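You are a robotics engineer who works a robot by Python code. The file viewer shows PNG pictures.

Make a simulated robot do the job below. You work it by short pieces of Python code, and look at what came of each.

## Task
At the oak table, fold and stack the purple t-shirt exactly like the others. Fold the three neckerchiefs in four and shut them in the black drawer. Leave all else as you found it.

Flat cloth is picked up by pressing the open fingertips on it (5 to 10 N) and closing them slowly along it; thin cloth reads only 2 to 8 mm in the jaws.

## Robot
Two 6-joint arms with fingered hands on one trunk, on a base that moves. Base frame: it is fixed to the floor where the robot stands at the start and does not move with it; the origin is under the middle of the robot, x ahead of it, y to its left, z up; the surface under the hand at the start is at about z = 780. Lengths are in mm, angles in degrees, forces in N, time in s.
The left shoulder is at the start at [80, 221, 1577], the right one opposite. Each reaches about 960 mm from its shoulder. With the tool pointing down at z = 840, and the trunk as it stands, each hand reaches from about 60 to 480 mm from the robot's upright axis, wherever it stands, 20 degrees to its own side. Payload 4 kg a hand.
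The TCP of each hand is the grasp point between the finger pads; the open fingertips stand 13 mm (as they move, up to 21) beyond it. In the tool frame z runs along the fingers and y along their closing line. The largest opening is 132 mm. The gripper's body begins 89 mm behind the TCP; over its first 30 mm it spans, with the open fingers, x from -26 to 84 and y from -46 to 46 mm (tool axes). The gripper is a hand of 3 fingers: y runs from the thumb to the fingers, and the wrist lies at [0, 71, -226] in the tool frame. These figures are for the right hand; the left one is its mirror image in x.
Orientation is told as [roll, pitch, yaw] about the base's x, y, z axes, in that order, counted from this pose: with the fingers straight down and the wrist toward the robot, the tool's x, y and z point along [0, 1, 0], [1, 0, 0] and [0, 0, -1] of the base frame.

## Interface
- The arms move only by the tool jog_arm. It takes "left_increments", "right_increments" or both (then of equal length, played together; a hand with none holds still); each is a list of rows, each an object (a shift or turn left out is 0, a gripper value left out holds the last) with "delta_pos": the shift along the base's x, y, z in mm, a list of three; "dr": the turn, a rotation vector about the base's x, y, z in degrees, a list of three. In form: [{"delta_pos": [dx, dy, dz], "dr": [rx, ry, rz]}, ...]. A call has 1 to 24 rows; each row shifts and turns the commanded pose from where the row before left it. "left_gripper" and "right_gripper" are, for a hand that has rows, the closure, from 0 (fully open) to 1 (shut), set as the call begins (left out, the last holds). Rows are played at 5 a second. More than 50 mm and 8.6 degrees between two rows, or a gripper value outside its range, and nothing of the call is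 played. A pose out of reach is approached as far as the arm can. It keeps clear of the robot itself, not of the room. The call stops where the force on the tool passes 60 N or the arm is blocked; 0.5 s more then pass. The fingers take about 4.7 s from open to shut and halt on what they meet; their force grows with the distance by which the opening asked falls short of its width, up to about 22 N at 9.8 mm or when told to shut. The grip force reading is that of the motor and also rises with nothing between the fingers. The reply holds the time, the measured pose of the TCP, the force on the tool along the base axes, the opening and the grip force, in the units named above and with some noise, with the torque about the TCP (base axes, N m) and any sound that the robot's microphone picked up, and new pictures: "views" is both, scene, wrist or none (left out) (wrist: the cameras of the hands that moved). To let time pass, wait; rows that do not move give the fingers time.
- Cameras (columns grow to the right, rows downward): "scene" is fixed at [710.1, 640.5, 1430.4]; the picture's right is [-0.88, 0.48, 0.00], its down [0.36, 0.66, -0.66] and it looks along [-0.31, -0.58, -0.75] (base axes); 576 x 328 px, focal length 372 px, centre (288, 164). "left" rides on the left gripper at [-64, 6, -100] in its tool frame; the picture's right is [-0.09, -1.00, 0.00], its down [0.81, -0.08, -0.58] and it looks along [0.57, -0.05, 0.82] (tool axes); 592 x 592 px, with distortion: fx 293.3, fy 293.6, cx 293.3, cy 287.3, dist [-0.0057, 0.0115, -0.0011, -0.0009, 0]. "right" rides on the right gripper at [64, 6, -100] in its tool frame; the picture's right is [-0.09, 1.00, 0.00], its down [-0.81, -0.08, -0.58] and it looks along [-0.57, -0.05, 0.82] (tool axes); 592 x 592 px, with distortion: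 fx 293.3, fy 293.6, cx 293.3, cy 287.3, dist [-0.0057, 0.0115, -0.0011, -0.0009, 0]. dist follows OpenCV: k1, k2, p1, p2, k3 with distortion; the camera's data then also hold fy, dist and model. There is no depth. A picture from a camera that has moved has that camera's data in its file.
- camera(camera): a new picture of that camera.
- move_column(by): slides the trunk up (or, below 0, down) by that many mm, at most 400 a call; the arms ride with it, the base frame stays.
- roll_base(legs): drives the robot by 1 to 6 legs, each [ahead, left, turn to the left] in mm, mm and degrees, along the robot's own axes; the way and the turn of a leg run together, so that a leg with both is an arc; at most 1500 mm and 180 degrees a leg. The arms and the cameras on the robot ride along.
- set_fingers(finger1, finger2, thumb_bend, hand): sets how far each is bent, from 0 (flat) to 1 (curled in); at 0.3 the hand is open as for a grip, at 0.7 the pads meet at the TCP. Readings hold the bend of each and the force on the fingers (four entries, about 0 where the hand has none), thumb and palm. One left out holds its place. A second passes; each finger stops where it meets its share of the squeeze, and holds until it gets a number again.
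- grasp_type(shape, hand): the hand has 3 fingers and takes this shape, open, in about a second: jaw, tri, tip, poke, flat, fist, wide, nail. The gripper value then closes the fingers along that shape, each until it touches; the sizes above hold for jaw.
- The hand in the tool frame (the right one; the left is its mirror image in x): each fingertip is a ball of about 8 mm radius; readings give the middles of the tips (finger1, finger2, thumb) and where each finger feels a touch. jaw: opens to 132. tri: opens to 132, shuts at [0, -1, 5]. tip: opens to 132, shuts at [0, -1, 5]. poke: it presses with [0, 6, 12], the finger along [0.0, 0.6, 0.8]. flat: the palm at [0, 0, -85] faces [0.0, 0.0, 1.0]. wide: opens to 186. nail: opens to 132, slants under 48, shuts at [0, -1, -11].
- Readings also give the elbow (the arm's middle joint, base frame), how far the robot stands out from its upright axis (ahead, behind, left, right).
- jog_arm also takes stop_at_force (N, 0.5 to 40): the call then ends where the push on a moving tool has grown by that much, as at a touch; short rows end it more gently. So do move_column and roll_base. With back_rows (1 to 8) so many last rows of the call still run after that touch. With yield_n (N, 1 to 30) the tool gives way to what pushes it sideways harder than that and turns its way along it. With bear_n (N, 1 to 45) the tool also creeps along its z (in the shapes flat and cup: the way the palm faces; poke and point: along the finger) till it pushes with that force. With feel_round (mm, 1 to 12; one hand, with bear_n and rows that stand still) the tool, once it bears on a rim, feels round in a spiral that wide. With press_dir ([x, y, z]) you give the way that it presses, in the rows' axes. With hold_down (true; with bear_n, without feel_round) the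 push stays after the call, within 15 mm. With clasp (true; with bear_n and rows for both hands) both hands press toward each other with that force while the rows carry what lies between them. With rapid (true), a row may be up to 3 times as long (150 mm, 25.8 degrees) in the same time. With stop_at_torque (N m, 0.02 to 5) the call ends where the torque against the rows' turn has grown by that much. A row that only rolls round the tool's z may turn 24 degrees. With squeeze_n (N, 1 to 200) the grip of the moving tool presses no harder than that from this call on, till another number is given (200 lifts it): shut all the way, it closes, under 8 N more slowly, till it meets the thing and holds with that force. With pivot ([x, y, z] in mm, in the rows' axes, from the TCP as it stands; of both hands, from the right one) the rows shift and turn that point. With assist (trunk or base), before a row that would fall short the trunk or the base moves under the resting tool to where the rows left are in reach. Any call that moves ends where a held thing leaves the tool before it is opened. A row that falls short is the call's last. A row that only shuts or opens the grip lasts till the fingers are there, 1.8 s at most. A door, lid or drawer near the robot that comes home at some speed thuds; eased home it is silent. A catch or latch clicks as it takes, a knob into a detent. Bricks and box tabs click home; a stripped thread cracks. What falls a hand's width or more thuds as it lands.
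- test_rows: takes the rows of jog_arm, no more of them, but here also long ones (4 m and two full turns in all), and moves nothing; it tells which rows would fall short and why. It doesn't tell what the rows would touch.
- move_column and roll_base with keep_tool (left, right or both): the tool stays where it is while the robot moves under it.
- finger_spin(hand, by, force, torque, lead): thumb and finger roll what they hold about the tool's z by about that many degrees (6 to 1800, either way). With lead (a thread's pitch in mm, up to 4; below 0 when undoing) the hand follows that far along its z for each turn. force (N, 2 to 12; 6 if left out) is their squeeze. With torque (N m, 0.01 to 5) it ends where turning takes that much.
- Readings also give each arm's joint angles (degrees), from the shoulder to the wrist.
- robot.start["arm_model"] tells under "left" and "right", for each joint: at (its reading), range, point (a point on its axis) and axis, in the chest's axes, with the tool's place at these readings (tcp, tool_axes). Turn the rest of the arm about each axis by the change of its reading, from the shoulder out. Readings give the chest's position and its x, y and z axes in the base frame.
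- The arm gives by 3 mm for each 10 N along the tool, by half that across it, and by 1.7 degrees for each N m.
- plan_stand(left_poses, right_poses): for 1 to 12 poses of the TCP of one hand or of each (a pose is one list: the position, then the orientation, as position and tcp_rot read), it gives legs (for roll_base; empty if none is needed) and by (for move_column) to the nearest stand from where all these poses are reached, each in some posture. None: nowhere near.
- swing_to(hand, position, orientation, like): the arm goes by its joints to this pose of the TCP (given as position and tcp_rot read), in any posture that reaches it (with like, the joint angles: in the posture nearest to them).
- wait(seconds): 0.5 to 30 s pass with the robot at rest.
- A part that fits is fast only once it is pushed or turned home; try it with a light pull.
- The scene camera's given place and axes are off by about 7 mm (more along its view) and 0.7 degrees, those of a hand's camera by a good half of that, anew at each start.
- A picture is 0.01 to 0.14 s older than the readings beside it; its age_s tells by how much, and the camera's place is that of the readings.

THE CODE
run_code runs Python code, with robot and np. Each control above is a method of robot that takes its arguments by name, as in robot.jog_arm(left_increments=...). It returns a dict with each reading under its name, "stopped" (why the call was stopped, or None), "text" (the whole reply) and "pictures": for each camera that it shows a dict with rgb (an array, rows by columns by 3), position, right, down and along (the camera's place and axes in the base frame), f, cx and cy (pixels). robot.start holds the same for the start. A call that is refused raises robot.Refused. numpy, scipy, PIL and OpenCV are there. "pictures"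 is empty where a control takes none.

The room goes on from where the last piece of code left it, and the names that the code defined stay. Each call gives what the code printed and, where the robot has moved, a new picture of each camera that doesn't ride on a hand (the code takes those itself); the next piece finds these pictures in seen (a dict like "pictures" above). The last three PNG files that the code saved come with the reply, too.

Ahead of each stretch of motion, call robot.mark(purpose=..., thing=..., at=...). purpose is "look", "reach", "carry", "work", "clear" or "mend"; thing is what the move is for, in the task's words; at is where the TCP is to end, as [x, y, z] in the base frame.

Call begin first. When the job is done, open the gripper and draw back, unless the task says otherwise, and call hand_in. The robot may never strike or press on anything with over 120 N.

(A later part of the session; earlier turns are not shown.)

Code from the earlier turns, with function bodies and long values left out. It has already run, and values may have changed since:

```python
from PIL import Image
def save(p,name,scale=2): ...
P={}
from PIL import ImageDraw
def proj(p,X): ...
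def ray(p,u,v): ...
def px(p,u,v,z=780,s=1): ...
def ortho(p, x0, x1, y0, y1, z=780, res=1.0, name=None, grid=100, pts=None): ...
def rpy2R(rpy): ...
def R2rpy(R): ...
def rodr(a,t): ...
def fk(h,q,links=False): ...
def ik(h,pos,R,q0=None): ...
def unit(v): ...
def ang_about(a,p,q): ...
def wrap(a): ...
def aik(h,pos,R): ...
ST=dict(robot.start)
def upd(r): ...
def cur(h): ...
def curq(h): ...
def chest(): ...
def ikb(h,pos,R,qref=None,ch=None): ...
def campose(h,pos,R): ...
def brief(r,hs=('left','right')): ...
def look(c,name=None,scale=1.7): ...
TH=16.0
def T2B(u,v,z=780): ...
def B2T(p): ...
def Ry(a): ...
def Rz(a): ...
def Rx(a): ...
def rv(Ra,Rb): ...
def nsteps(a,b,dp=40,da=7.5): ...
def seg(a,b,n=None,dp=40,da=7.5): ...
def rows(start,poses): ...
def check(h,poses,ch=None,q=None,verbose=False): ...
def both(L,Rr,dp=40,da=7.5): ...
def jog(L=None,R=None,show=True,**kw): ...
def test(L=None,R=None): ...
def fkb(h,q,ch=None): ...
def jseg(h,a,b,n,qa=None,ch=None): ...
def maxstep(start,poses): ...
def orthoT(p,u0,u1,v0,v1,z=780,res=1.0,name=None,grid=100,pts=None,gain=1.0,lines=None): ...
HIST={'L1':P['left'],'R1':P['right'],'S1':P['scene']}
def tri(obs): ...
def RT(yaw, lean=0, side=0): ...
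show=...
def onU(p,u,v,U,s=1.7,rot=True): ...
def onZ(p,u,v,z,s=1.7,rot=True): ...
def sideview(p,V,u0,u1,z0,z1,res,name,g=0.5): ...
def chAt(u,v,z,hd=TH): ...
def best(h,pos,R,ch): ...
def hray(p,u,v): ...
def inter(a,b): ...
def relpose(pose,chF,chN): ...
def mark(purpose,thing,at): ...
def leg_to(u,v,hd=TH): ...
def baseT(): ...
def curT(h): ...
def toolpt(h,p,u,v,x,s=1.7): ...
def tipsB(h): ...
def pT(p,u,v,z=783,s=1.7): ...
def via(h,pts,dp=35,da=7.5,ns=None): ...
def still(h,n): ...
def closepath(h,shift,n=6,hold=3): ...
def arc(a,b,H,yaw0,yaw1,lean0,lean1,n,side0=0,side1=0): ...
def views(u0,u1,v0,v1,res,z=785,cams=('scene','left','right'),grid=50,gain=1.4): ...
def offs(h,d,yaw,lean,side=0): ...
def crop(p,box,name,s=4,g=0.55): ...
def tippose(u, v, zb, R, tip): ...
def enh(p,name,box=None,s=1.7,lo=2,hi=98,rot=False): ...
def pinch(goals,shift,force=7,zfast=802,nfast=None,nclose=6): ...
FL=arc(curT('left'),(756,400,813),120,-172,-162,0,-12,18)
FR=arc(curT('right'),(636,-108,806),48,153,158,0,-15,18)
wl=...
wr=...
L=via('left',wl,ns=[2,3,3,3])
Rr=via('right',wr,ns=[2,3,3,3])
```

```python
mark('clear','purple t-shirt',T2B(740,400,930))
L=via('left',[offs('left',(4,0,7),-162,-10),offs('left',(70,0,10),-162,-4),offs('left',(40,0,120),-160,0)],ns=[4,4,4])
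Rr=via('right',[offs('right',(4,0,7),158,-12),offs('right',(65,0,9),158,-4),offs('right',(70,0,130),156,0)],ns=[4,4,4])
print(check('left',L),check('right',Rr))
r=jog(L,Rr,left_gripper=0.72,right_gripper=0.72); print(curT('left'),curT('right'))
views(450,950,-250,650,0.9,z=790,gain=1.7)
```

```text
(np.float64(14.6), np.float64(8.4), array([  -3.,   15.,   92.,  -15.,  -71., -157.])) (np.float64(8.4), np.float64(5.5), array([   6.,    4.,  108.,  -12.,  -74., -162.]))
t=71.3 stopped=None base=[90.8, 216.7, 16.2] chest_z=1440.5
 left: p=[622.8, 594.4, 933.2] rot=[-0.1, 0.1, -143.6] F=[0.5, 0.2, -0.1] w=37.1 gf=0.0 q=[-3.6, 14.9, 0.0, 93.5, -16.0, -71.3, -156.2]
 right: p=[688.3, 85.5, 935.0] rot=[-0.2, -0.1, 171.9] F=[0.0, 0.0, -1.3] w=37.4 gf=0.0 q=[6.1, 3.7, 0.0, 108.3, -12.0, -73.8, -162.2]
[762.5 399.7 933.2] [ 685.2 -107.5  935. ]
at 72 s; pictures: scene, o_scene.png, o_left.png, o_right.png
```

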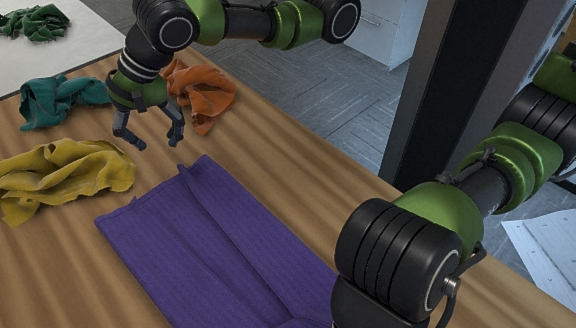

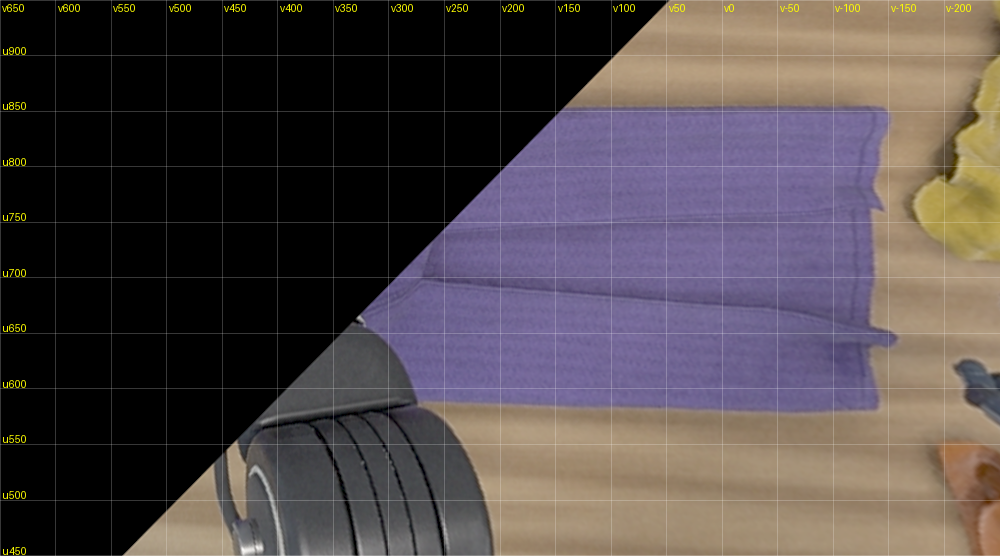

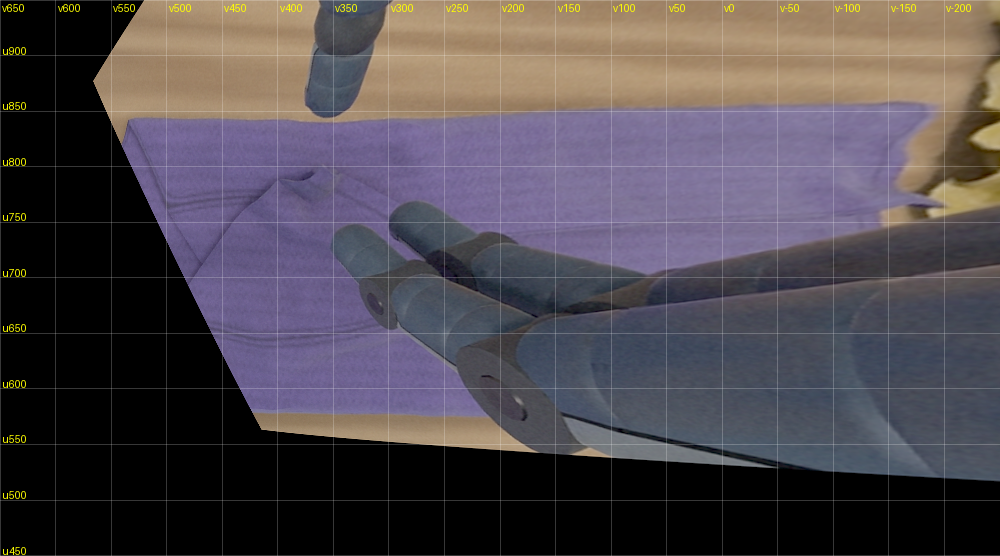

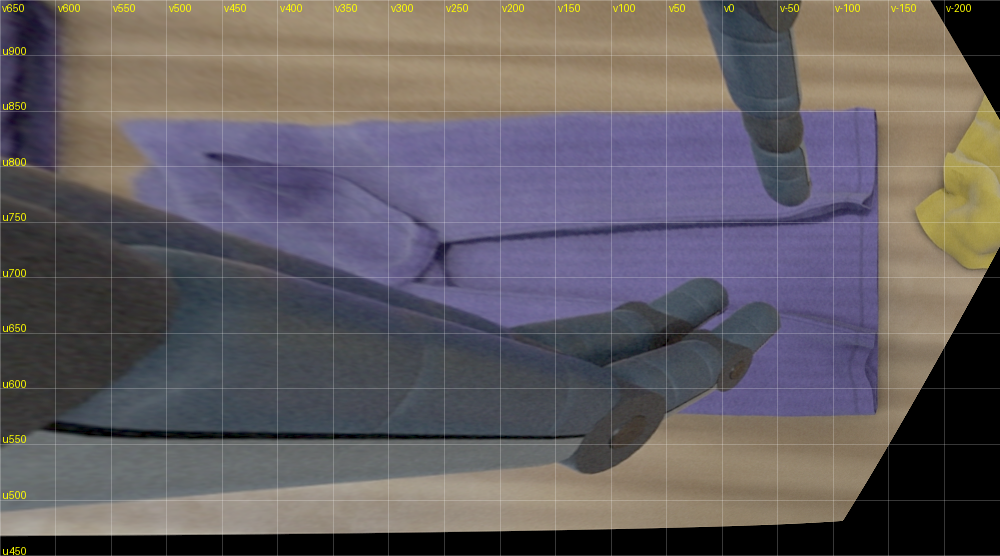

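```python
def segdist(p1,q1,p2,q2):
    ts=np.linspace(0,1,9)[:,None]; A=p1+(q1-p1)*ts; d=q2-p2; L=max(d@d,1e-9)
    t=np.clip((A-p2)@d/L,0,1); return np.min(np.linalg.norm(A-(p2+t[:,None]*d),axis=1))
def caps(h,q):
    T,A,Lk=fk(h,q,True); S,E,W=Lk[1],Lk[2],Lk[4]; sg=1 if h=='right' else -1
    palm=T+A@np.array([0,0,-110.]); cam=T+A@np.array([70.*sg,6,-105])
    return [(S,E,55),(E,W,52),(W,W,75),(W,palm,48),(palm,T+A@np.array([0,0,-20.]),42),(cam,cam,25)]
def clear(qL,qR):
    a=caps('left',qL);b=caps('right',qR)
    return min(segdist(x[0],x[1],y[0],y[1])-x[2]-y[2] for x in a for y in b)
def colclear(h,q):
    E=fk(h,q,True)[2][2]; return max(abs(E[1])-135,E[0]+90)-55
def evalstand(ub,vb,cz,hd,PL,PR,verbose=False):
    ch=chAt(ub,vb,cz,TH+hd); worst=99; cl=999; pq=None; jump=0
    for a,b in zip(PL,PR):
        qL,m1=best('left',*a,ch); qR,m2=best('right',*b,ch)
        if min(m1,m2)<-50: return -99,0,0
        c=min(clear(qL,qR),colclear('left',qL),colclear('right',qR)); worst=min(worst,m1,m2); cl=min(cl,c)
        if pq is not None: jump=max(jump,np.abs(np.r_[qL,qR]-pq).max())
        pq=np.r_[qL,qR]
        if verbose: print(np.round(qL),np.round(qR),round(m1),round(m2),round(c))
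    return round(worst),round(cl),round(jump)
def foldposes(u,yaw): return [(T2B(u,-105,800),RT(yaw)),(T2B(u,0,960),RT(yaw)),(T2B(u,200,1030),RT(yaw)),(T2B(u,400,950),RT(yaw)),(T2B(u,500,812),RT(yaw)),(T2B(u,195,800),RT(yaw))]
PL=foldposes(603,-90); PR=foldposes(823,-85)
res=[]
for hd in (20,35,50,65):
  for ub in (200,260,320):
    for vb in (-150,-50,50,150):
      for cz in (1380,1450,1520):
        e=evalstand(ub,vb,cz,hd,PL,PR)
        if e[0]>-10: res.append((min(e[0]*3,e[1]),hd,ub,vb,cz,e))
res.sort(reverse=True); 
for x in res[:15]: print(x)
```

```text
(-75, 65, 320, -50, 1450, (-5, -75, 57))
(-79, 65, 260, -50, 1380, (-7, -79, 54))
at 72 s; pictures: none, as the robot has not moved
```

```python
evalstand(260,0,1420,45,PL,PR,True)
print()
def mapgrasp(v,yl,yr,z=800,uL=603,uR=823):
    out=[]
    for hd in (0,20,40,60,80):
      for ub in (150,250,330):
        row=''
        for dv in range(-700,201,100):
            b=(-99,0,0)
            for cz in (1350,1450,1550):
                e=evalstand(ub,v+dv,cz,hd,[(T2B(uL,v,z),RT(yl))],[(T2B(uR,v,z),RT(yr))])
                if min(e[0]*4,e[1])>min(b[0]*4,b[1]): b=e
            row+=' %3d/%4d'%b[:2] if b[0]>0 else '     .   '
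        print(hd,ub,row)
for yl,yr in [(-90,-90),(90,90),(-90,90)]:
    print(yl,yr,'dv=-700..200'); mapgrasp(0,yl,yr)
```

```text
[ -86.   41.   32.  -29. -101.  -47.] [  57.   -3.   96.   39. -104.   79.] 14 11 -84
[ -78.   25.   86.  -43. -127.  -79.] [  41.    1.  120.   44. -113.  110.] -12 2 -36
[ -56.   19.  109.  -50. -124. -110.] [  13.   15.  114.   36. -105.  135.] -9 10 33
[ -31.   15.  100.  -39. -100. -117.] [ -5.  30.  77.  28. -78. 136.] 15 36 48

-90 -90 dv=-700..200
0 150      .        .        .        .        .        .        .        .        .        .   
0 250      .        .        .        .        .      2/   3   4/  -4     .     15/  27   8/ -69
0 330      .        .        .        .     18/  24  13/  26  15/  35  10/   2  13/ -19     .   
20 150      .        .        .        .        .      8/ -11  16/ -11  16/ -46   3/-121     .   
20 250      .        .        .        .     13/  27  16/  13  24/  23  25/  -6   8/ -90     .   
20 330      .        .        .     26/  57  26/  47  27/  46  18/  17  16/ -14  21/ -32     .   
40 150      .        .        .        .     20/   4  29/  -9  28/ -45  10/ -99     .        .   
40 250      .        .        .     22/  57  28/  29  37/  27  32/  -3     .        .        .   
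40 330      .        .     30/  68  37/  61  41/  58  31/  34  25/   3  24/ -27     .        .   
60 150      .        .        .     36/  14  31/ -13  25/ -47  21/ -86     .        .        .   
60 250      .        .     19/  63  44/  39  35/  12  14/ -26   9/ -73   6/ -94     .        .   
60 330      .     27/  70  35/  68  42/  65  47/  45  38/  16  27/ -19  12/ -83     .        .   
80 150      .        .        .        .        .        .        .        .        .        .   
80 250      .        .     24/  38  39/  15  30/ -18  22/ -64  12/ -97   2/ -57     .        .   
80 330      .     25/  67  30/  57  34/  37  21/  22  28/ -13  16/ -48   4/ -35     .        .   
90 90 dv=-700..200
0 150      .        .        .        .        .        .        .        .     19/ -44  21/ -81
0 250      .        .        .        .        .        .      9/  17  23/  14  21/ -26  25/ -60
0 330      .        .        .        .        .      8/  -6  15/  30  10/   8  30/  15  35/ -12
20 150      .        .        .        .        .        .     11/   5  22/  10  26/ -33  15/ -59
20 250      .        .        .        .        .      2/  30  13/  26  22/  30  33/   4  23/ -83
20 330      .        .        .        .        .     11/  30  23/  30  22/  29  26/  -1  34/ -27
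40 150      .        .        .        .        .      4/  16  18/   7  18/ -30  10/ -84  17/-107
40 250      .        .        .        .        .      8/  30  26/  30  26/  10  18/ -68  15/ -93
40 330      .        .        .        .      9/  30  23/  30  17/  30  21/  17  29/ -17  22/ -93
60 150      .        .        .        .      2/  25     .      1/ -32   7/ -70  14/-102     .   
60 250      .        .        .        .      6/  30   4/  24   7/  -8  15/ -54  12/ -93  15/ -87
60 330      .        .        .     10/  30  23/  30  15/  30  18/  29  26/  -5  21/ -30  11/ -73
80 150      .        .        .        .        .        .        .        .        .        .   
80 250      .        .        .        .        .      6/  -2  13/ -44  22/ -92  12/ -71     .   
80 330      .        .        .        .        .      1/  19  24/   2  21/ -28  10/ -60     .   
-90 90 dv=-700..200
0 150      .        .        .        .        .        .        .        .        .        .   
0 250      .        .        .        .        .        .        .        .        .        .   
0 330      .        .        .        .        .        .        .        .     13/   6     .   
20 150      .        .        .        .        .        .      2/ -58  16/   7   3/ -91     .   
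20 250      .        .        .        .        .      2/ -44   8/ -29  22/  45     .        .   
20 330      .        .        .        .        .     11/   9  18/  48  16/   1  21/ -33     .   
40 150      .        .        .        .        .      4/ -72  18/ -31   4/ -77     .        .   
40 250      .        .        .        .        .      8/ -25  26/  23  10/ -77     .        .   
40 330      .        .        .        .      9/  27  23/  51  17/   5  21/ -14     .        .   
60 150      .        .        .        .      2/ -65     .      1/ -89     .        .        .   
60 250      .        .        .        .      6/ -15   4/ -60   7/ -87   2/ -84   8/ -68     .   
60 330      .        .        .     10/  41  23/  60  15/  13  18/ -11  12/ -70     .        .   
80 150      .        .        .        .        .        .        .        .        .        .   
80 250      .        .      1/  -1     .      4/ -52   6/ -85     .      8/ -35     .        .   
80 330      .        .        .        .     15/  20  17/  -8  16/ -29   5/ -48     .        .
at 72 s; pictures: none, as the robot has not moved
```

```python
S1=HIST['S1']; S2=look('scene')
def rayR(p,u,v,base):
    x,y,h=base; o=Rz(-h)@(p['position']-np.array([x,y,0])); d=Rz(-h)@ray(p,u,v); return o[:2],d[:2]
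for p,n in((S1,'a.png'),(S2,'b.png')):
    im=(255*(p['rgb'][0:220,340:576]/255.)**0.5).astype(np.uint8); I=Image.fromarray(im).resize((236*4,220*4),Image.BICUBIC); D=ImageDraw.Draw(I)
    D.line([(0,402),(944,402)],fill='red')
    for x in range(340,576,10): D.line([((x-340)*4+2,396),((x-340)*4+2,408)],fill='yellow'); D.text(((x-340)*4-6,410),str(x),fill='yellow')
    I.save(n)
```

```text
at 72 s; pictures: a.png, b.png
```

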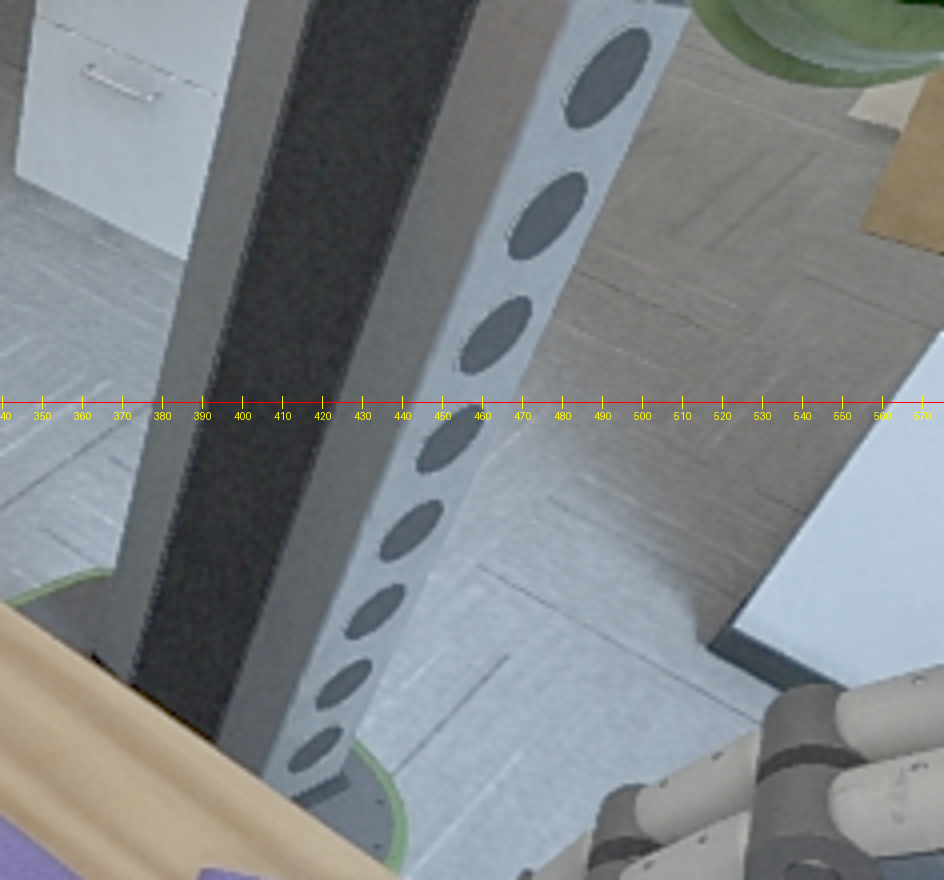

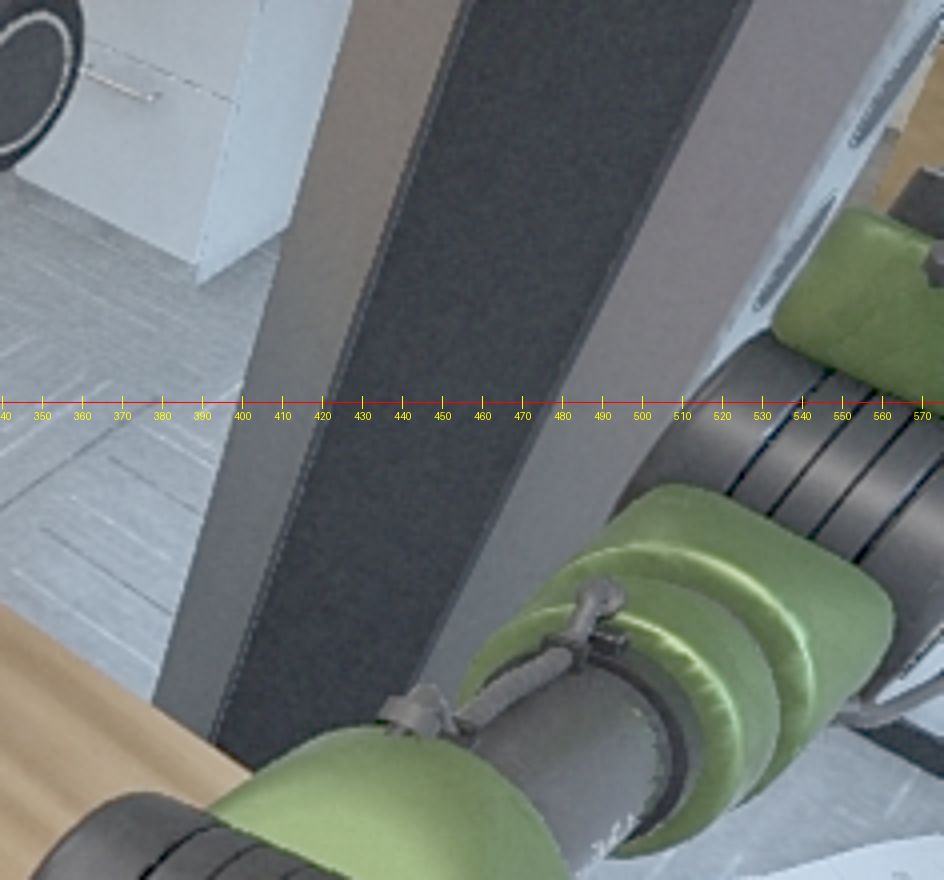

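```python
b1=[-1.5,-1.5,0.2]; b2=ST['robot x, y, heading']
FRc=inter(rayR(S1,377.5,100,b1),rayR(S2,399,100,b2)); FLc=inter(rayR(S1,443.5,100,b1),rayR(S2,509.5,100,b2))
o,d=rayR(S1,468.5,100,b1); print(FRc,FLc,o+d*(FLc[1]-o[1])/d[1])
for z in (190,205,220,235):
    print(z,[np.round(px(S1,340+x/4,y/4,z)[:2]).tolist() for x,y in [(350,735),(385,775),(404,820),(400,865),(110,568),(60,578),(10,600),(345,775),(297,800)]])
```

```text
[ -66.65265093 -121.04473567] [-75.58667236 121.11661527] [-198.20469479  121.11661527]
190 [[-274.0, 67.0], [-270.0, 125.0], [-246.0, 176.0], [-204.0, 215.0], [-200.0, -255.0], [-139.0, -269.0], [-69.0, -268.0], [-233.0, 105.0], [-168.0, 106.0]]
205 [[-262.0, 74.0], [-258.0, 131.0], [-235.0, 182.0], [-193.0, 220.0], [-189.0, -244.0], [-129.0, -258.0], [-59.0, -257.0], [-222.0, 111.0], [-158.0, 112.0]]
220 [[-250.0, 81.0], [-246.0, 137.0], [-223.0, 188.0], [-182.0, 225.0], [-178.0, -233.0], [-119.0, -247.0], [-50.0, -246.0], [-210.0, 118.0], [-147.0, 119.0]]
235 [[-239.0, 88.0], [-234.0, 143.0], [-212.0, 193.0], [-171.0, 230.0], [-167.0, -222.0], [-109.0, -236.0], [-40.0, -235.0], [-199.0, 124.0], [-136.0, 125.0]]
at 72 s; pictures: none, as the robot has not moved
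```

```python
def colclear(h,q):
    E=fk(h,q,True)[2][2]; return max(abs(E[1])-125,E[0]+75)-55
def PP(u,pts,yaw): return [(T2B(u,v,z),RT(yaw,ln)) for v,z,ln in pts]
res=[]
for hd in (20,28,36,44):
  ub=300-(-70*np.cos(np.radians(hd))+121*np.sin(np.radians(hd)))-25
  for vb in (-260,-220,-180):
    for cz in (1420,1480,1540):
      for yl,yr in ((-90,-90),(-100,-80),(-110,-100),(-105,-90)):
        a=PP(603,[(-101,795,0),(-40,900,0),(70,1000,0)],yl); b=PP(823,[(-101,795,0),(-40,900,0),(70,1000,0)],yr)
        e=evalstand(ub,vb,cz,hd,a,b)
        res.append((min(e[0]*4,e[1]),hd,round(ub),vb,cz,yl,yr,e))
res.sort(reverse=True)
for x in res[:12]: print(x)
```

```text
(38, 20, 299, -260, 1540, -100, -80, (21, 38, 27))
(37, 20, 299, -260, 1540, -105, -90, (24, 37, 27))
(35, 20, 299, -260, 1540, -110, -100, (26, 35, 27))
(31, 28, 280, -260, 1540, -100, -80, (21, 31, 27))
(31, 28, 280, -260, 1540, -105, -90, (24, 31, 27))
(30, 28, 280, -260, 1540, -110, -100, (27, 30, 26))
(27, 20, 299, -260, 1480, -100, -80, (13, 27, 27))
(26, 20, 299, -260, 1480, -105, -90, (16, 26, 27))
(25, 20, 299, -220, 1540, -100, -80, (16, 25, 27))
(24, 20, 299, -220, 1540, -105, -90, (20, 24, 27))
(24, 20, 299, -220, 1540, -110, -100, (23, 24, 27))
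(24, 20, 299, -260, 1480, -110, -100, (18, 24, 27))
at 72 s; pictures: none, as the robot has not moved
```

```python
res=[]
for hd in (20,27,34):
  ub=300-(-70*np.cos(np.radians(hd))+121*np.sin(np.radians(hd)))-40
  for vb in (-260,):
    for cz in (1400,1440,1480):
      for roll in (300,350,400):
        yl,yr=-100,-85
        e1=evalstand(ub,vb,cz,hd,PP(603,[(-101,795,0),(-101,860,0),(0,965,0)],yl),PP(823,[(-101,795,0),(-101,860,0),(0,965,0)],yr))
        e2=evalstand(ub,vb+roll,cz,hd,PP(603,[(470,812,0),(520,830,0)],yl),PP(823,[(470,812,0),(520,830,0)],yr))
        e3=evalstand(ub,vb+roll,cz,hd,PP(603,[(205,800,0),(205,870,0)],-90),PP(823,[(205,800,0),(205,870,0)],-72))
        res.append((min(min(e[0]*4,e[1]) for e in(e1,e2,e3)),hd,round(ub),vb,cz,roll,e1,e2,e3))
res.sort(reverse=True)
for x in res[:12]: print(x)
print('hang at pick-up')
for ub,vb,hd in [(265,50,27),(265,0,27)]:
  for z in (1000,1150,1220):
    print(ub,vb,z,evalstand(ub,vb,1585,hd,PP(603,[(380,z,0)],-90),PP(823,[(380,z,0)],-72),True))
print('lay')
for ub,vb,cz in [(290,690,1500),(240,690,1500),(290,690,1560)]:
    print(ub,vb,cz)
    evalstand(ub,vb,cz,0,[(T2B(620,885,1220),RT(-170,0)),(T2B(680,885,1170),RT(-170,0)),(T2B(800,885,1010),RT(-170,0)),(T2B(950,885,850),RT(-170,0))],[(T2B(620,665,1220),RT(-130,0)),(T2B(680,665,1170),RT(-135,0)),(T2B(800,665,1010),RT(-145,0)),(T2B(950,665,850),RT(-152,0))],True)
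```

```text
(-30, 34, 250, -260, 1400, 350, (3, -6, 23), (21, 58, 21), (-3, -30, 11))
(-42, 27, 267, -260, 1440, 400, (6, 1, 24), (16, 57, 23), (-4, -42, 12))
(-43, 27, 267, -260, 1400, 400, (1, 2, 24), (27, 51, 12), (-9, -43, 11))
(-48, 20, 284, -260, 1400, 400, (-1, 8, 26), (25, 55, 18), (-12, -34, 11))
(-52, 34, 250, -260, 1440, 400, (8, -7, 22), (33, 51, 12), (0, -52, 13))
(-54, 34, 250, -260, 1400, 400, (3, -6, 23), (28, 46, 10), (-5, -54, 11))
(-396, 34, 250, -260, 1480, 400, (12, -5, 22), (-99, 0, 0), (5, -53, 16))
(-396, 34, 250, -260, 1480, 350, (12, -5, 22), (-99, 0, 0), (8, -29, 15))
(-396, 34, 250, -260, 1480, 300, (12, -5, 22), (-99, 0, 0), (11, -7, 15))
(-396, 34, 250, -260, 1440, 350, (8, -7, 22), (-99, 0, 0), (2, -29, 12))
(-396, 34, 250, -260, 1440, 300, (8, -7, 22), (-99, 0, 0), (6, -9, 13))
(-396, 34, 250, -260, 1400, 300, (3, -6, 23), (-99, 0, 0), (1, -8, 11))
hang at pick-up
[-23.  -2. 101. -40. -95. -99.] [-19.  36.  47.  38. -67. 108.] 20 45 49
265 50 1000 (20, 49, 0)
[ -23.    4.  120.  -44. -113. -116.] [-19.  36.  73.  35. -88. 123.] 2 27 48
265 50 1150 (2, 48, 0)
[ -23.   10.  126.  -49. -122. -126.] [-19.  39.  79.  35. -95. 128.] -7 20 56
265 50 1220 (-7, 56, 0)
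[ -16.   -1.  100.  -39.  -90. -105.] [-22.  50.  20.  42. -55. 101.] 25 18 67
265 0 1000 (18, 67, 0)
[ -16.    5.  119.  -42. -109. -121.] [-22.  43.  61.  34. -81. 123.] 6 34 55
265 0 1150 (6, 55, 0)
[ -16.   11.  125.  -45. -118. -130.] [-22.  45.  68.  33. -89. 128.] -3 26 59
265 0 1220 (-3, 59, 0)
lay
290 690 1500
[ -12.    2.  162.  -17. -125. -173.] [ -35.    9.  151.   11. -121.  174.] -15 -6 113
[  -9.   -1.  149.  -13. -109. -169.] [ -29.    6.  141.   11. -107.  171.] -2 1 108
[  -6.   -0.  116.  -11.  -76. -165.] [-23.   5. 109.   8. -75. 168.] 7 4 99
[  -4.   23.   58.  -14.  -42. -159.] [-17.  29.  47.  11. -38. 163.] 13 9 91
240 690 1500
[ -10.    8.  154.  -15. -122. -173.] [ -29.   13.  144.   15. -119.  171.] -7 -4 113
[  -8.    5.  141.  -12. -108. -170.] [ -25.   11.  133.   13. -106.  168.] 2 4 108
[  -6.    7.  107.  -10.  -75. -165.] [-20.  12. 100.  10. -73. 166.] 7 6 99
290 690 1560
[ -12.  -12.  158.  -15. -107. -167.] [ -35.   -2.  148.   10. -107.  171.] -11 -1 55
[  -9.  -10.  144.  -12.  -96. -166.] [-29.  -2. 136.  10. -95. 169.] 3 3 67
[  -6.   -3.  108.  -11.  -67. -163.] [-23.   3. 101.   9. -65. 167.] 9 5 99
at 72 s; pictures: none, as the robot has not moved
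```

```python
def bestb(h,pos,R,ch=None): return best(h,np.asarray(pos,float),R,ch if ch is not None else chest())
def jpath(h,qs,ns,ch=None):
    q=curq(h); out=[];Q=[]
    for qb,n in zip(qs,ns):
        for i in range(1,n+1): qq=q+(qb-q)*i/n; Q.append(qq); out.append(fkb(h,qq,ch))
        q=qb
    return out,Q
chF=chAt(284,-260,1480,TH+20)
qL,m1=best('left',T2B(603,-101,930),RT(-100),chF); qR,m2=best('right',T2B(823,-101,930),RT(-85),chF); print(np.round(qL),m1,np.round(qR),m2,curq('left'),curq('right'))
qRm=np.array([5,25,95,10,-100,0.])
L,QL=jpath('left',[(curq('left')*0.6+qL*0.4),qL],[20,14]); Rr,QR=jpath('right',[qRm,qR],[20,14])
print(maxstep(cur('left'),L),maxstep(cur('right'),Rr))
print([round(clear(a,b)) for a,b in zip(QL,QR)]); print([np.round(B2T(p[0])).tolist() for p in Rr[::3]]); print([round(p[0][2]) for p in L[::3]])
```

```text
[ -46.   -6.  111.  -42. -112.  -88.] 3.447381593570114 [-14.  15.  86.  35. -81. 120.] 34.22092566831708 [  -3.6   14.9   93.5  -16.   -71.3 -156.2] [   6.1    3.7  108.3  -12.   -73.8 -162.2]
(np.float64(15.1), np.float64(2.2)) (np.float64(32.2), np.float64(8.8))
[303, 295, 288, 281, 275, 268, 262, 257, 252, 247, 243, 239, 226, 215, 208, 203, 202, 204, 208, 205, 185, 166, 148, 130, 113, 97, 82, 68, 56, 44, 33, 24, 16, 8]
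[[691.0, -92.0, 939.0], [724.0, -50.0, 958.0], [763.0, -20.0, 986.0], [804.0, -8.0, 1018.0], [842.0, -10.0, 1047.0], [872.0, -26.0, 1069.0], [890.0, -48.0, 1082.0], [889.0, -36.0, 1060.0], [867.0, -4.0, 1016.0], [827.0, 37.0, 968.0], [771.0, 87.0, 923.0], [704.0, 146.0, 891.0]]
[933, 927, 922, 917, 913, 909, 905, 900, 895, 892, 890, 891]
at 72 s; pictures: none, as the robot has not moved
```

```python
mark('reach','hem corners of the purple t-shirt',T2B(603,-101,795))
r=upd(robot.move_column(by=90)); 
chF=chAt(284,-260,ST['chest position'][2],TH+20)
qL,m1=best('left',T2B(603,-101,885),RT(-100),chF); qR,m2=best('right',T2B(823,-101,885),RT(-85),chF); print(m1,m2,clear(qL,qR))
L,QL=jpath('left',[(curq('left')*0.6+qL*0.4),qL],[21,15]); Rr,QR=jpath('right',[np.array([5,20,95,10,-92,0.]),qR],[21,15])
print(maxstep(cur('left'),L),maxstep(cur('right'),Rr),min(clear(a,b) for a,b in zip(QL,QR)),min(p[0][2] for p in Rr),min(p[0][2] for p in L))
def play(L,R,chunk=24,**kw):
    n=len(L if L is not None else R); k=int(np.ceil(n/chunk)); m=int(np.ceil(n/k))
    for i in range(0,n,m):
        r=jog(None if L is None else L[i:i+m],None if R is None else R[i:i+m],show=(i+m>=n),**kw)
        if r['stopped']: print('STOP',r['stopped'],'chunk at',i); break
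    return r
if maxstep(cur('right'),Rr)[1]<8.5:
    r=play(L,Rr,left_gripper=0.69,right_gripper=0.69); print(np.round(qL),np.round(qR))
```

```text
15.682789743995812 47.51591629599267 13.320120216898886
(np.float64(15.5), np.float64(2.1)) (np.float64(31.0), np.float64(8.3)) 13.320120216898914 885.39946667428 885.2769818215877
t=82.6 stopped=None base=[90.8, 216.7, 16.2] chest_z=1530.4
 left: p=[416.1, 348.6, 885.0] rot=[0.1, 0.1, -103.7] F=[0.9, -0.1, -0.9] w=40.3 gf=0.1 q=[-46.5, -6.4, 0.0, 95.7, -39.0, -99.7, -76.7]
 right: p=[636.8, 334.9, 886.3] rot=[-0.2, -0.2, -88.6] F=[0.4, 0.2, -0.5] w=40.7 gf=0.1 q=[-14.2, 15.3, 0.0, 70.0, 37.1, -68.2, 110.2]
[-46.  -6.  95. -39. -99. -77.] [-14.  16.  69.  37. -67. 110.]
at 83 s; pictures: scene
```

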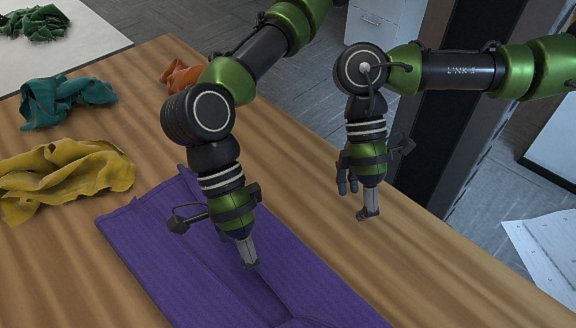

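```python
r=upd(robot.roll_base(legs=[leg_to(282,-260,TH+20)])); brief(r); print(baseT(),curT('left'),curT('right'))
views(540,900,-220,100,0.45,z=787,gain=1.7,grid=20)
```

```text
t=86.0 stopped=None base=[344.3, -172.8, 36.9] chest_z=1530.4
 left: p=[602.7, 67.8, 885.4] rot=[0.1, 0.2, -83.5] F=[0.2, 0.2, 0.9] w=40.3 gf=0.0 q=[-46.5, -6.4, 0.0, 95.7, -39.0, -99.8, -76.7]
 right: p=[814.5, 130.9, 886.2] rot=[-0.2, -0.2, -68.4] F=[-0.3, 0.2, 0.1] w=40.7 gf=0.1 q=[-14.1, 15.3, 0.0, 70.0, 37.1, -68.3, 110.2]
(array([ 283., -261.]), 36.9) [ 598.  -101.   885.4] [819.  -98.7 886.2]
at 86 s; pictures: scene, o_scene.png, o_left.png, o_right.png
```

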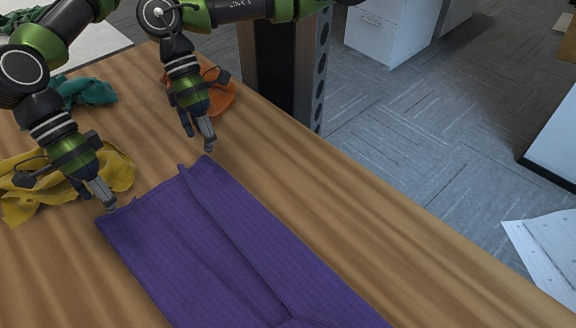

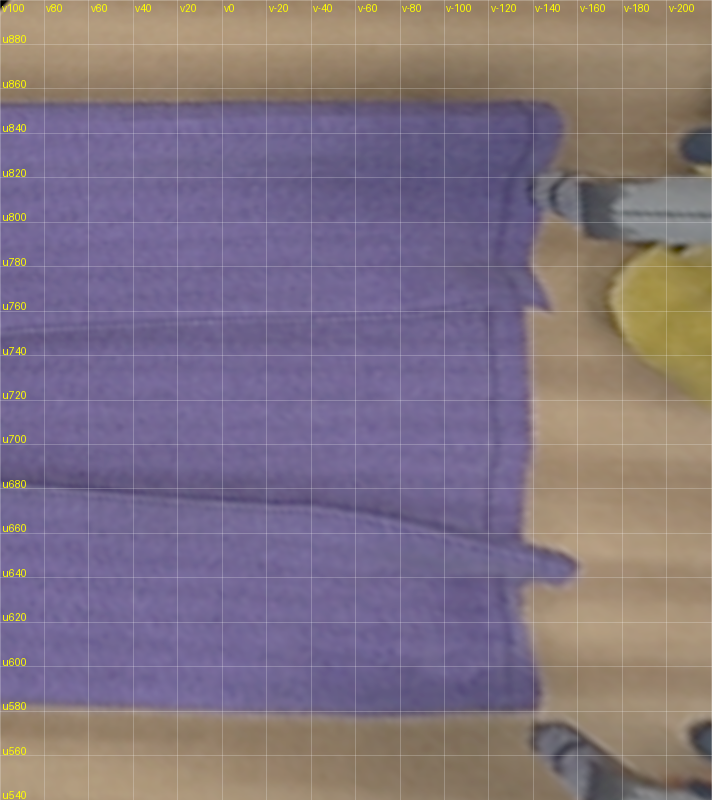

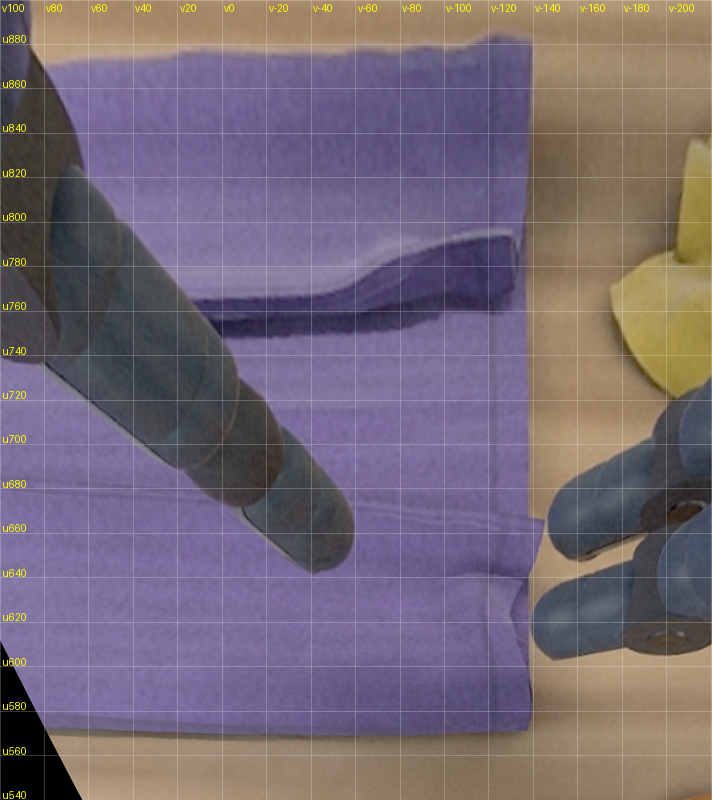

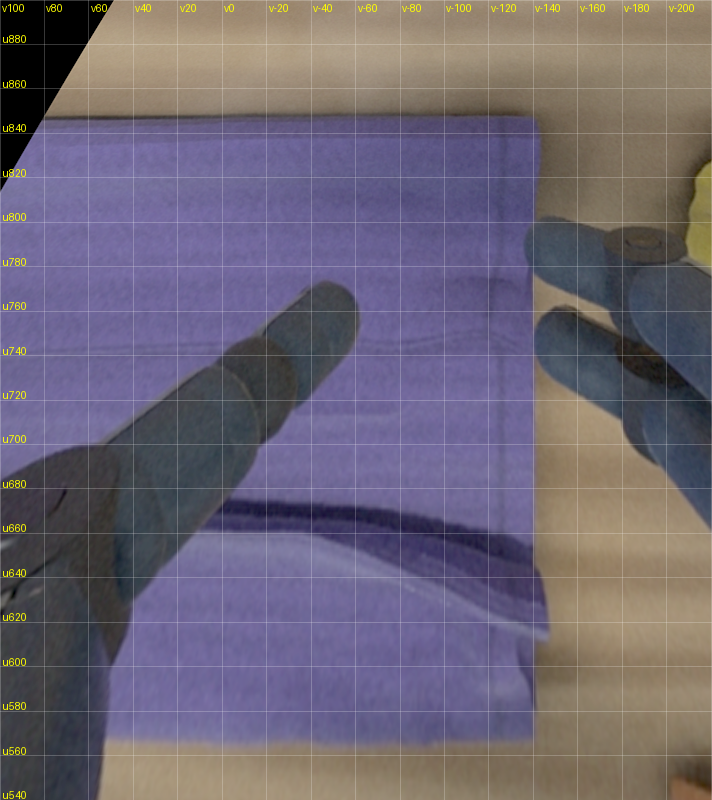

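```python
r=pinch({'left':(602,-104,RT(-96)),'right':(820,-105,RT(-87))},{'left':-20,'right':-20},force=8,zfast=806,nfast=5,nclose=7); print(curT('left'),curT('right'))
show(look('left'),'left.png',rot=False,g=0.55); show(look('right'),'right.png',rot=False,g=0.55)
```

```text
left pressed [ 600.9 -103.8  798.7] [0.6, 1.0, 4.5]
right pressed [ 819.4 -104.4  798.2] [-0.5, -1.6, 9.8]
t=91.8 stopped=None base=[344.3, -172.6, 36.9] chest_z=1530.4
 left: p=[603.4, 85.9, 797.2] rot=[0.0, -0.1, -80.0] F=[0.6, 0.4, 7.0] w=5.4 gf=22.9 q=[-43.1, -2.2, 0.0, 76.2, -38.0, -87.9, -67.2]
 right: p=[810.8, 145.3, 798.9] rot=[0.0, 0.0, -71.1] F=[0.5, -0.7, 5.3] w=4.3 gf=22.5 q=[-15.5, 23.3, 0.0, 42.3, 44.3, -50.4, 98.6]
[603.7 -83.7 797.2] [819.4 -83.8 798.9]
at 92 s; pictures: scene, left.png, right.png
```

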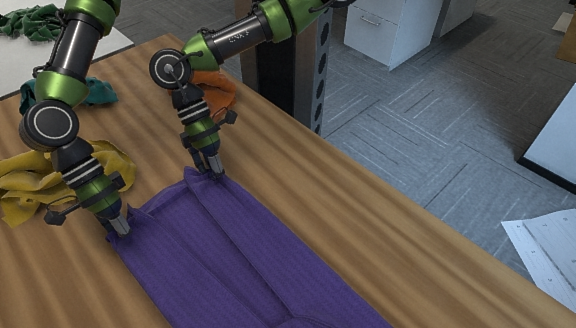

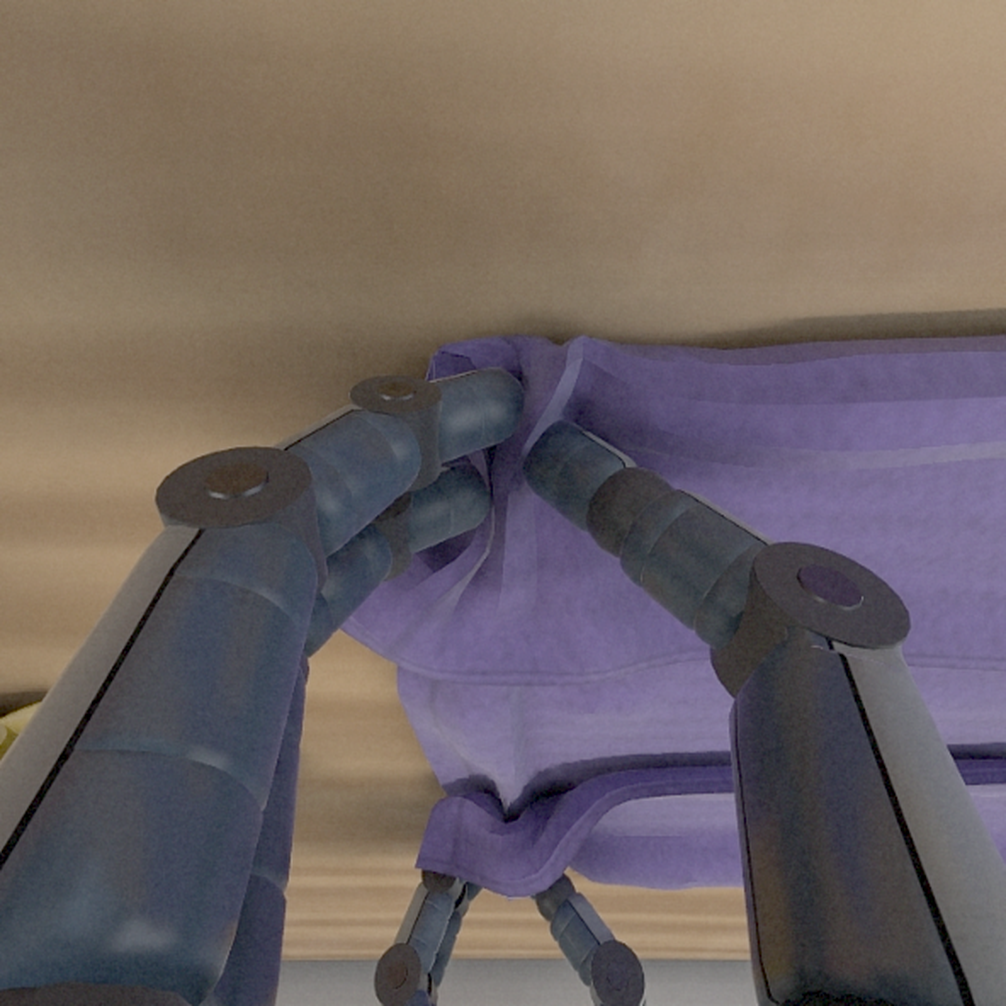

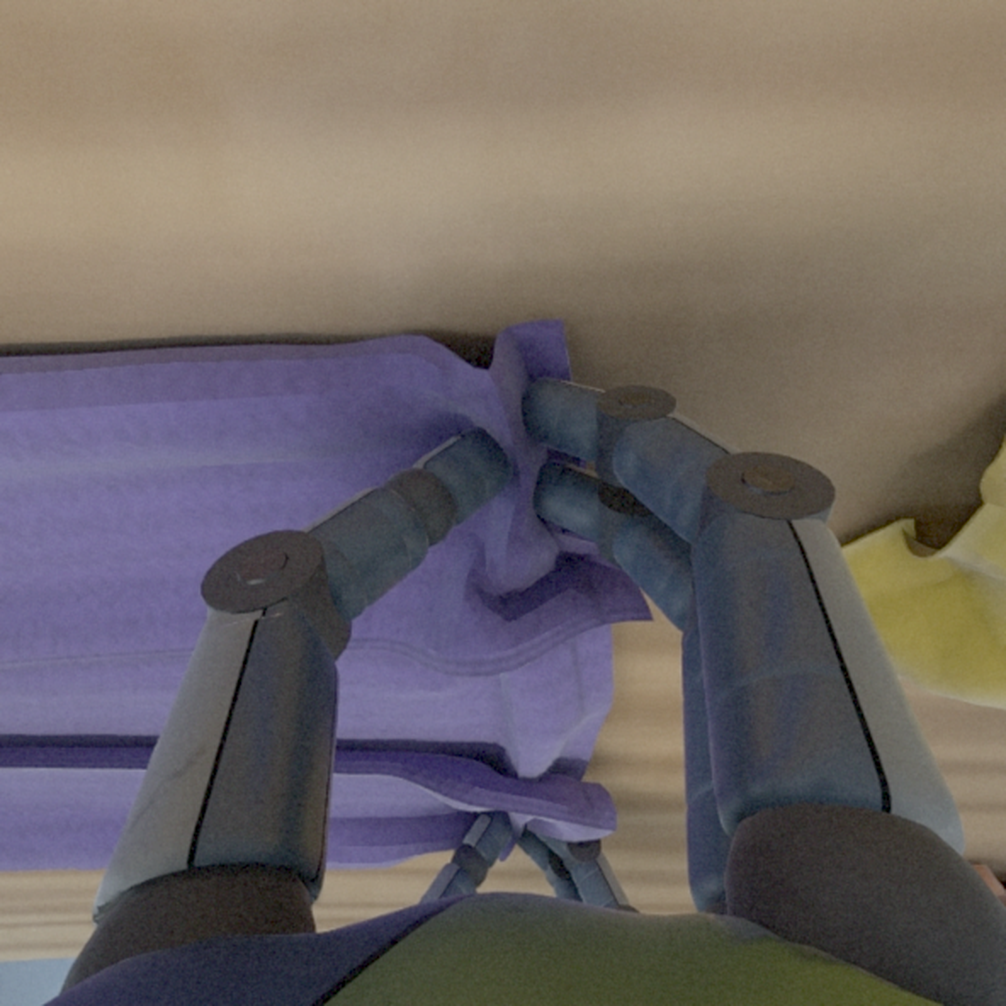

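```python
wl=[(T2B(603,v,z),RT(-97)) for v,z in [(-78,835),(-58,885),(-15,945)]]; wr=[(T2B(820,v,z),RT(-87)) for v,z in [(-78,835),(-58,885),(-15,945)]]
L=via('left',wl,ns=[2,2,3]); Rr=via('right',wr,ns=[2,2,3]); print(check('left',L),check('right',Rr))
mark('work','purple t-shirt: fold hem up to the shoulders',T2B(603,470,815))
r=jog(L,Rr)
if not r['stopped']:
    b,h=baseT(); r=upd(robot.roll_base(legs=[leg_to(b[0],b[1]+430,h)])); brief(r); print(baseT(),curT('left'),curT('right'))
show(look('left'),'left.png',rot=False,g=0.55); show(look('right'),'right.png',rot=False,g=0.55)
```

```text
(np.float64(15.7), np.float64(5.8), array([-31.,  -9., 108., -40., -99., -93.])) (np.float64(44.9), np.float64(5.6), array([-22.,  23.,  68.,  33., -67., 123.]))
t=94.0 stopped=None base=[344.3, -172.7, 36.9] chest_z=1530.4
 left: p=[582.9, 152.1, 943.2] rot=[0.1, 0.0, -81.0] F=[0.6, -0.1, 0.1] w=5.4 gf=22.0 q=[-31.8, -9.8, 0.0, 108.6, -40.6, -99.4, -92.4]
 right: p=[791.0, 211.0, 942.7] rot=[-0.1, -0.1, -71.1] F=[0.0, -0.9, -1.1] w=4.3 gf=22.5 q=[-21.7, 22.5, 0.0, 69.0, 32.6, -67.3, 123.1]
t=97.6 stopped=None base=[232.9, 236.7, 36.1] chest_z=1530.4
 left: p=[474.4, 558.4, 943.3] rot=[0.1, 0.0, -81.2] F=[0.4, -0.2, -0.1] w=5.4 gf=22.5 q=[-31.8, -9.8, 0.0, 108.7, -40.6, -99.4, -92.3]
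 right: p=[683.1, 615.8, 942.5] rot=[-0.1, 0.0, -71.4] F=[0.1, -0.5, -0.4] w=4.3 gf=22.2 q=[-21.7, 22.4, 0.0, 69.1, 32.6, -67.3, 123.0]
(array([289., 163.]), 36.1) [609.9 406.  943.3] [826.4 403.7 942.5]
at 98 s; pictures: scene, left.png, right.png
```

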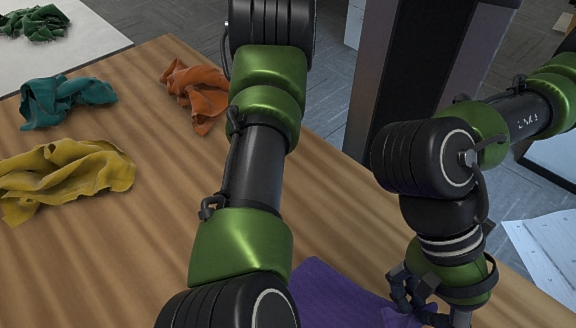

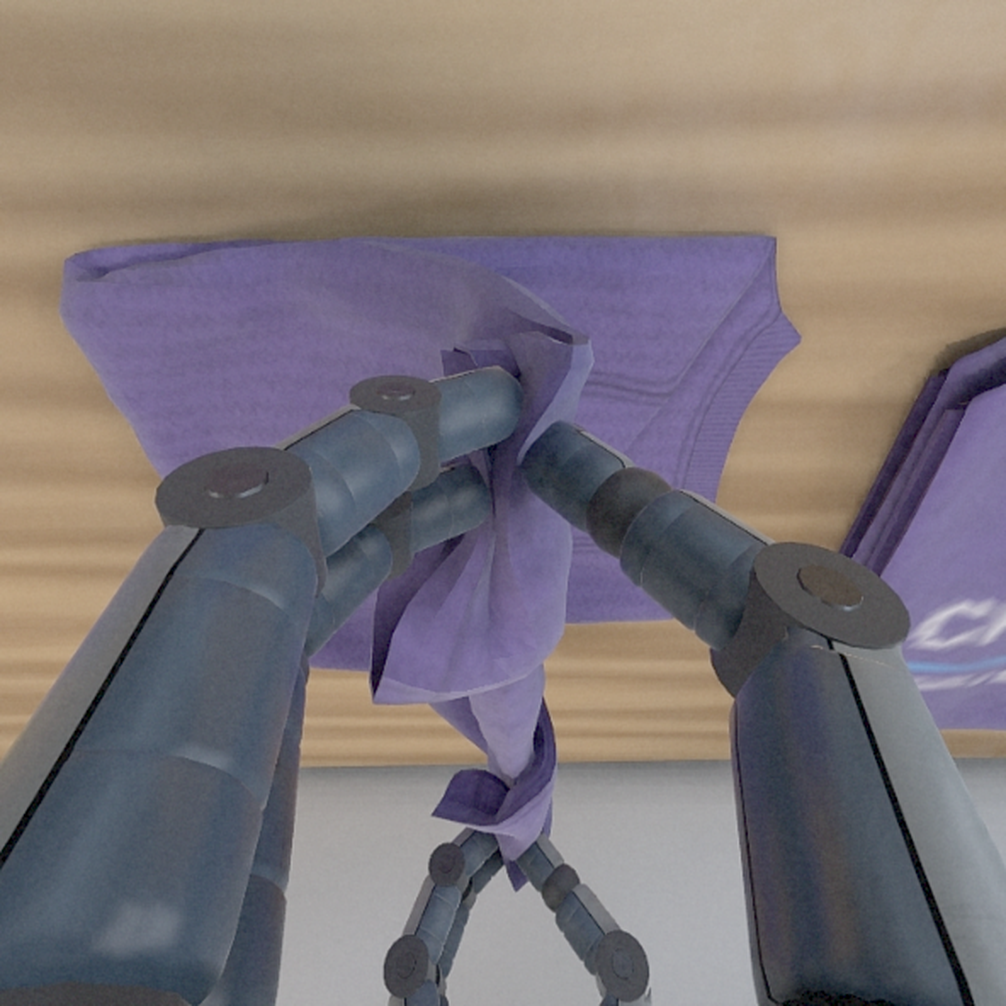

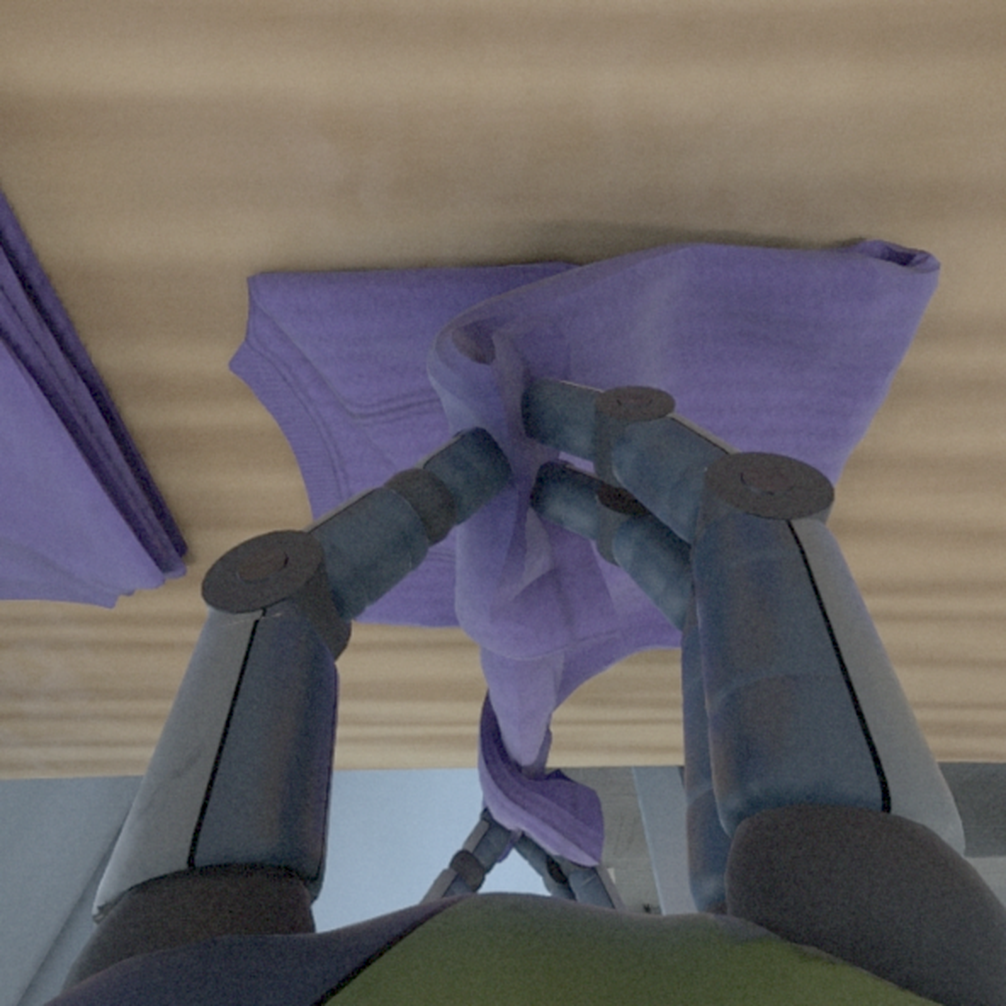

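```python
HIST['L3']=P['left'];HIST['R4']=P['right']
orthoT(P['left'],500,1000,120,760,z=790,res=0.7,name='a.png',gain=1.7,grid=50)
orthoT(P['right'],500,1000,120,760,z=790,res=0.7,name='b.png',gain=1.7,grid=50)
crop(P['left'],(470,170,592,350),'c.png',6)
```

```text
at 98 s; pictures: a.png, b.png, c.png
```

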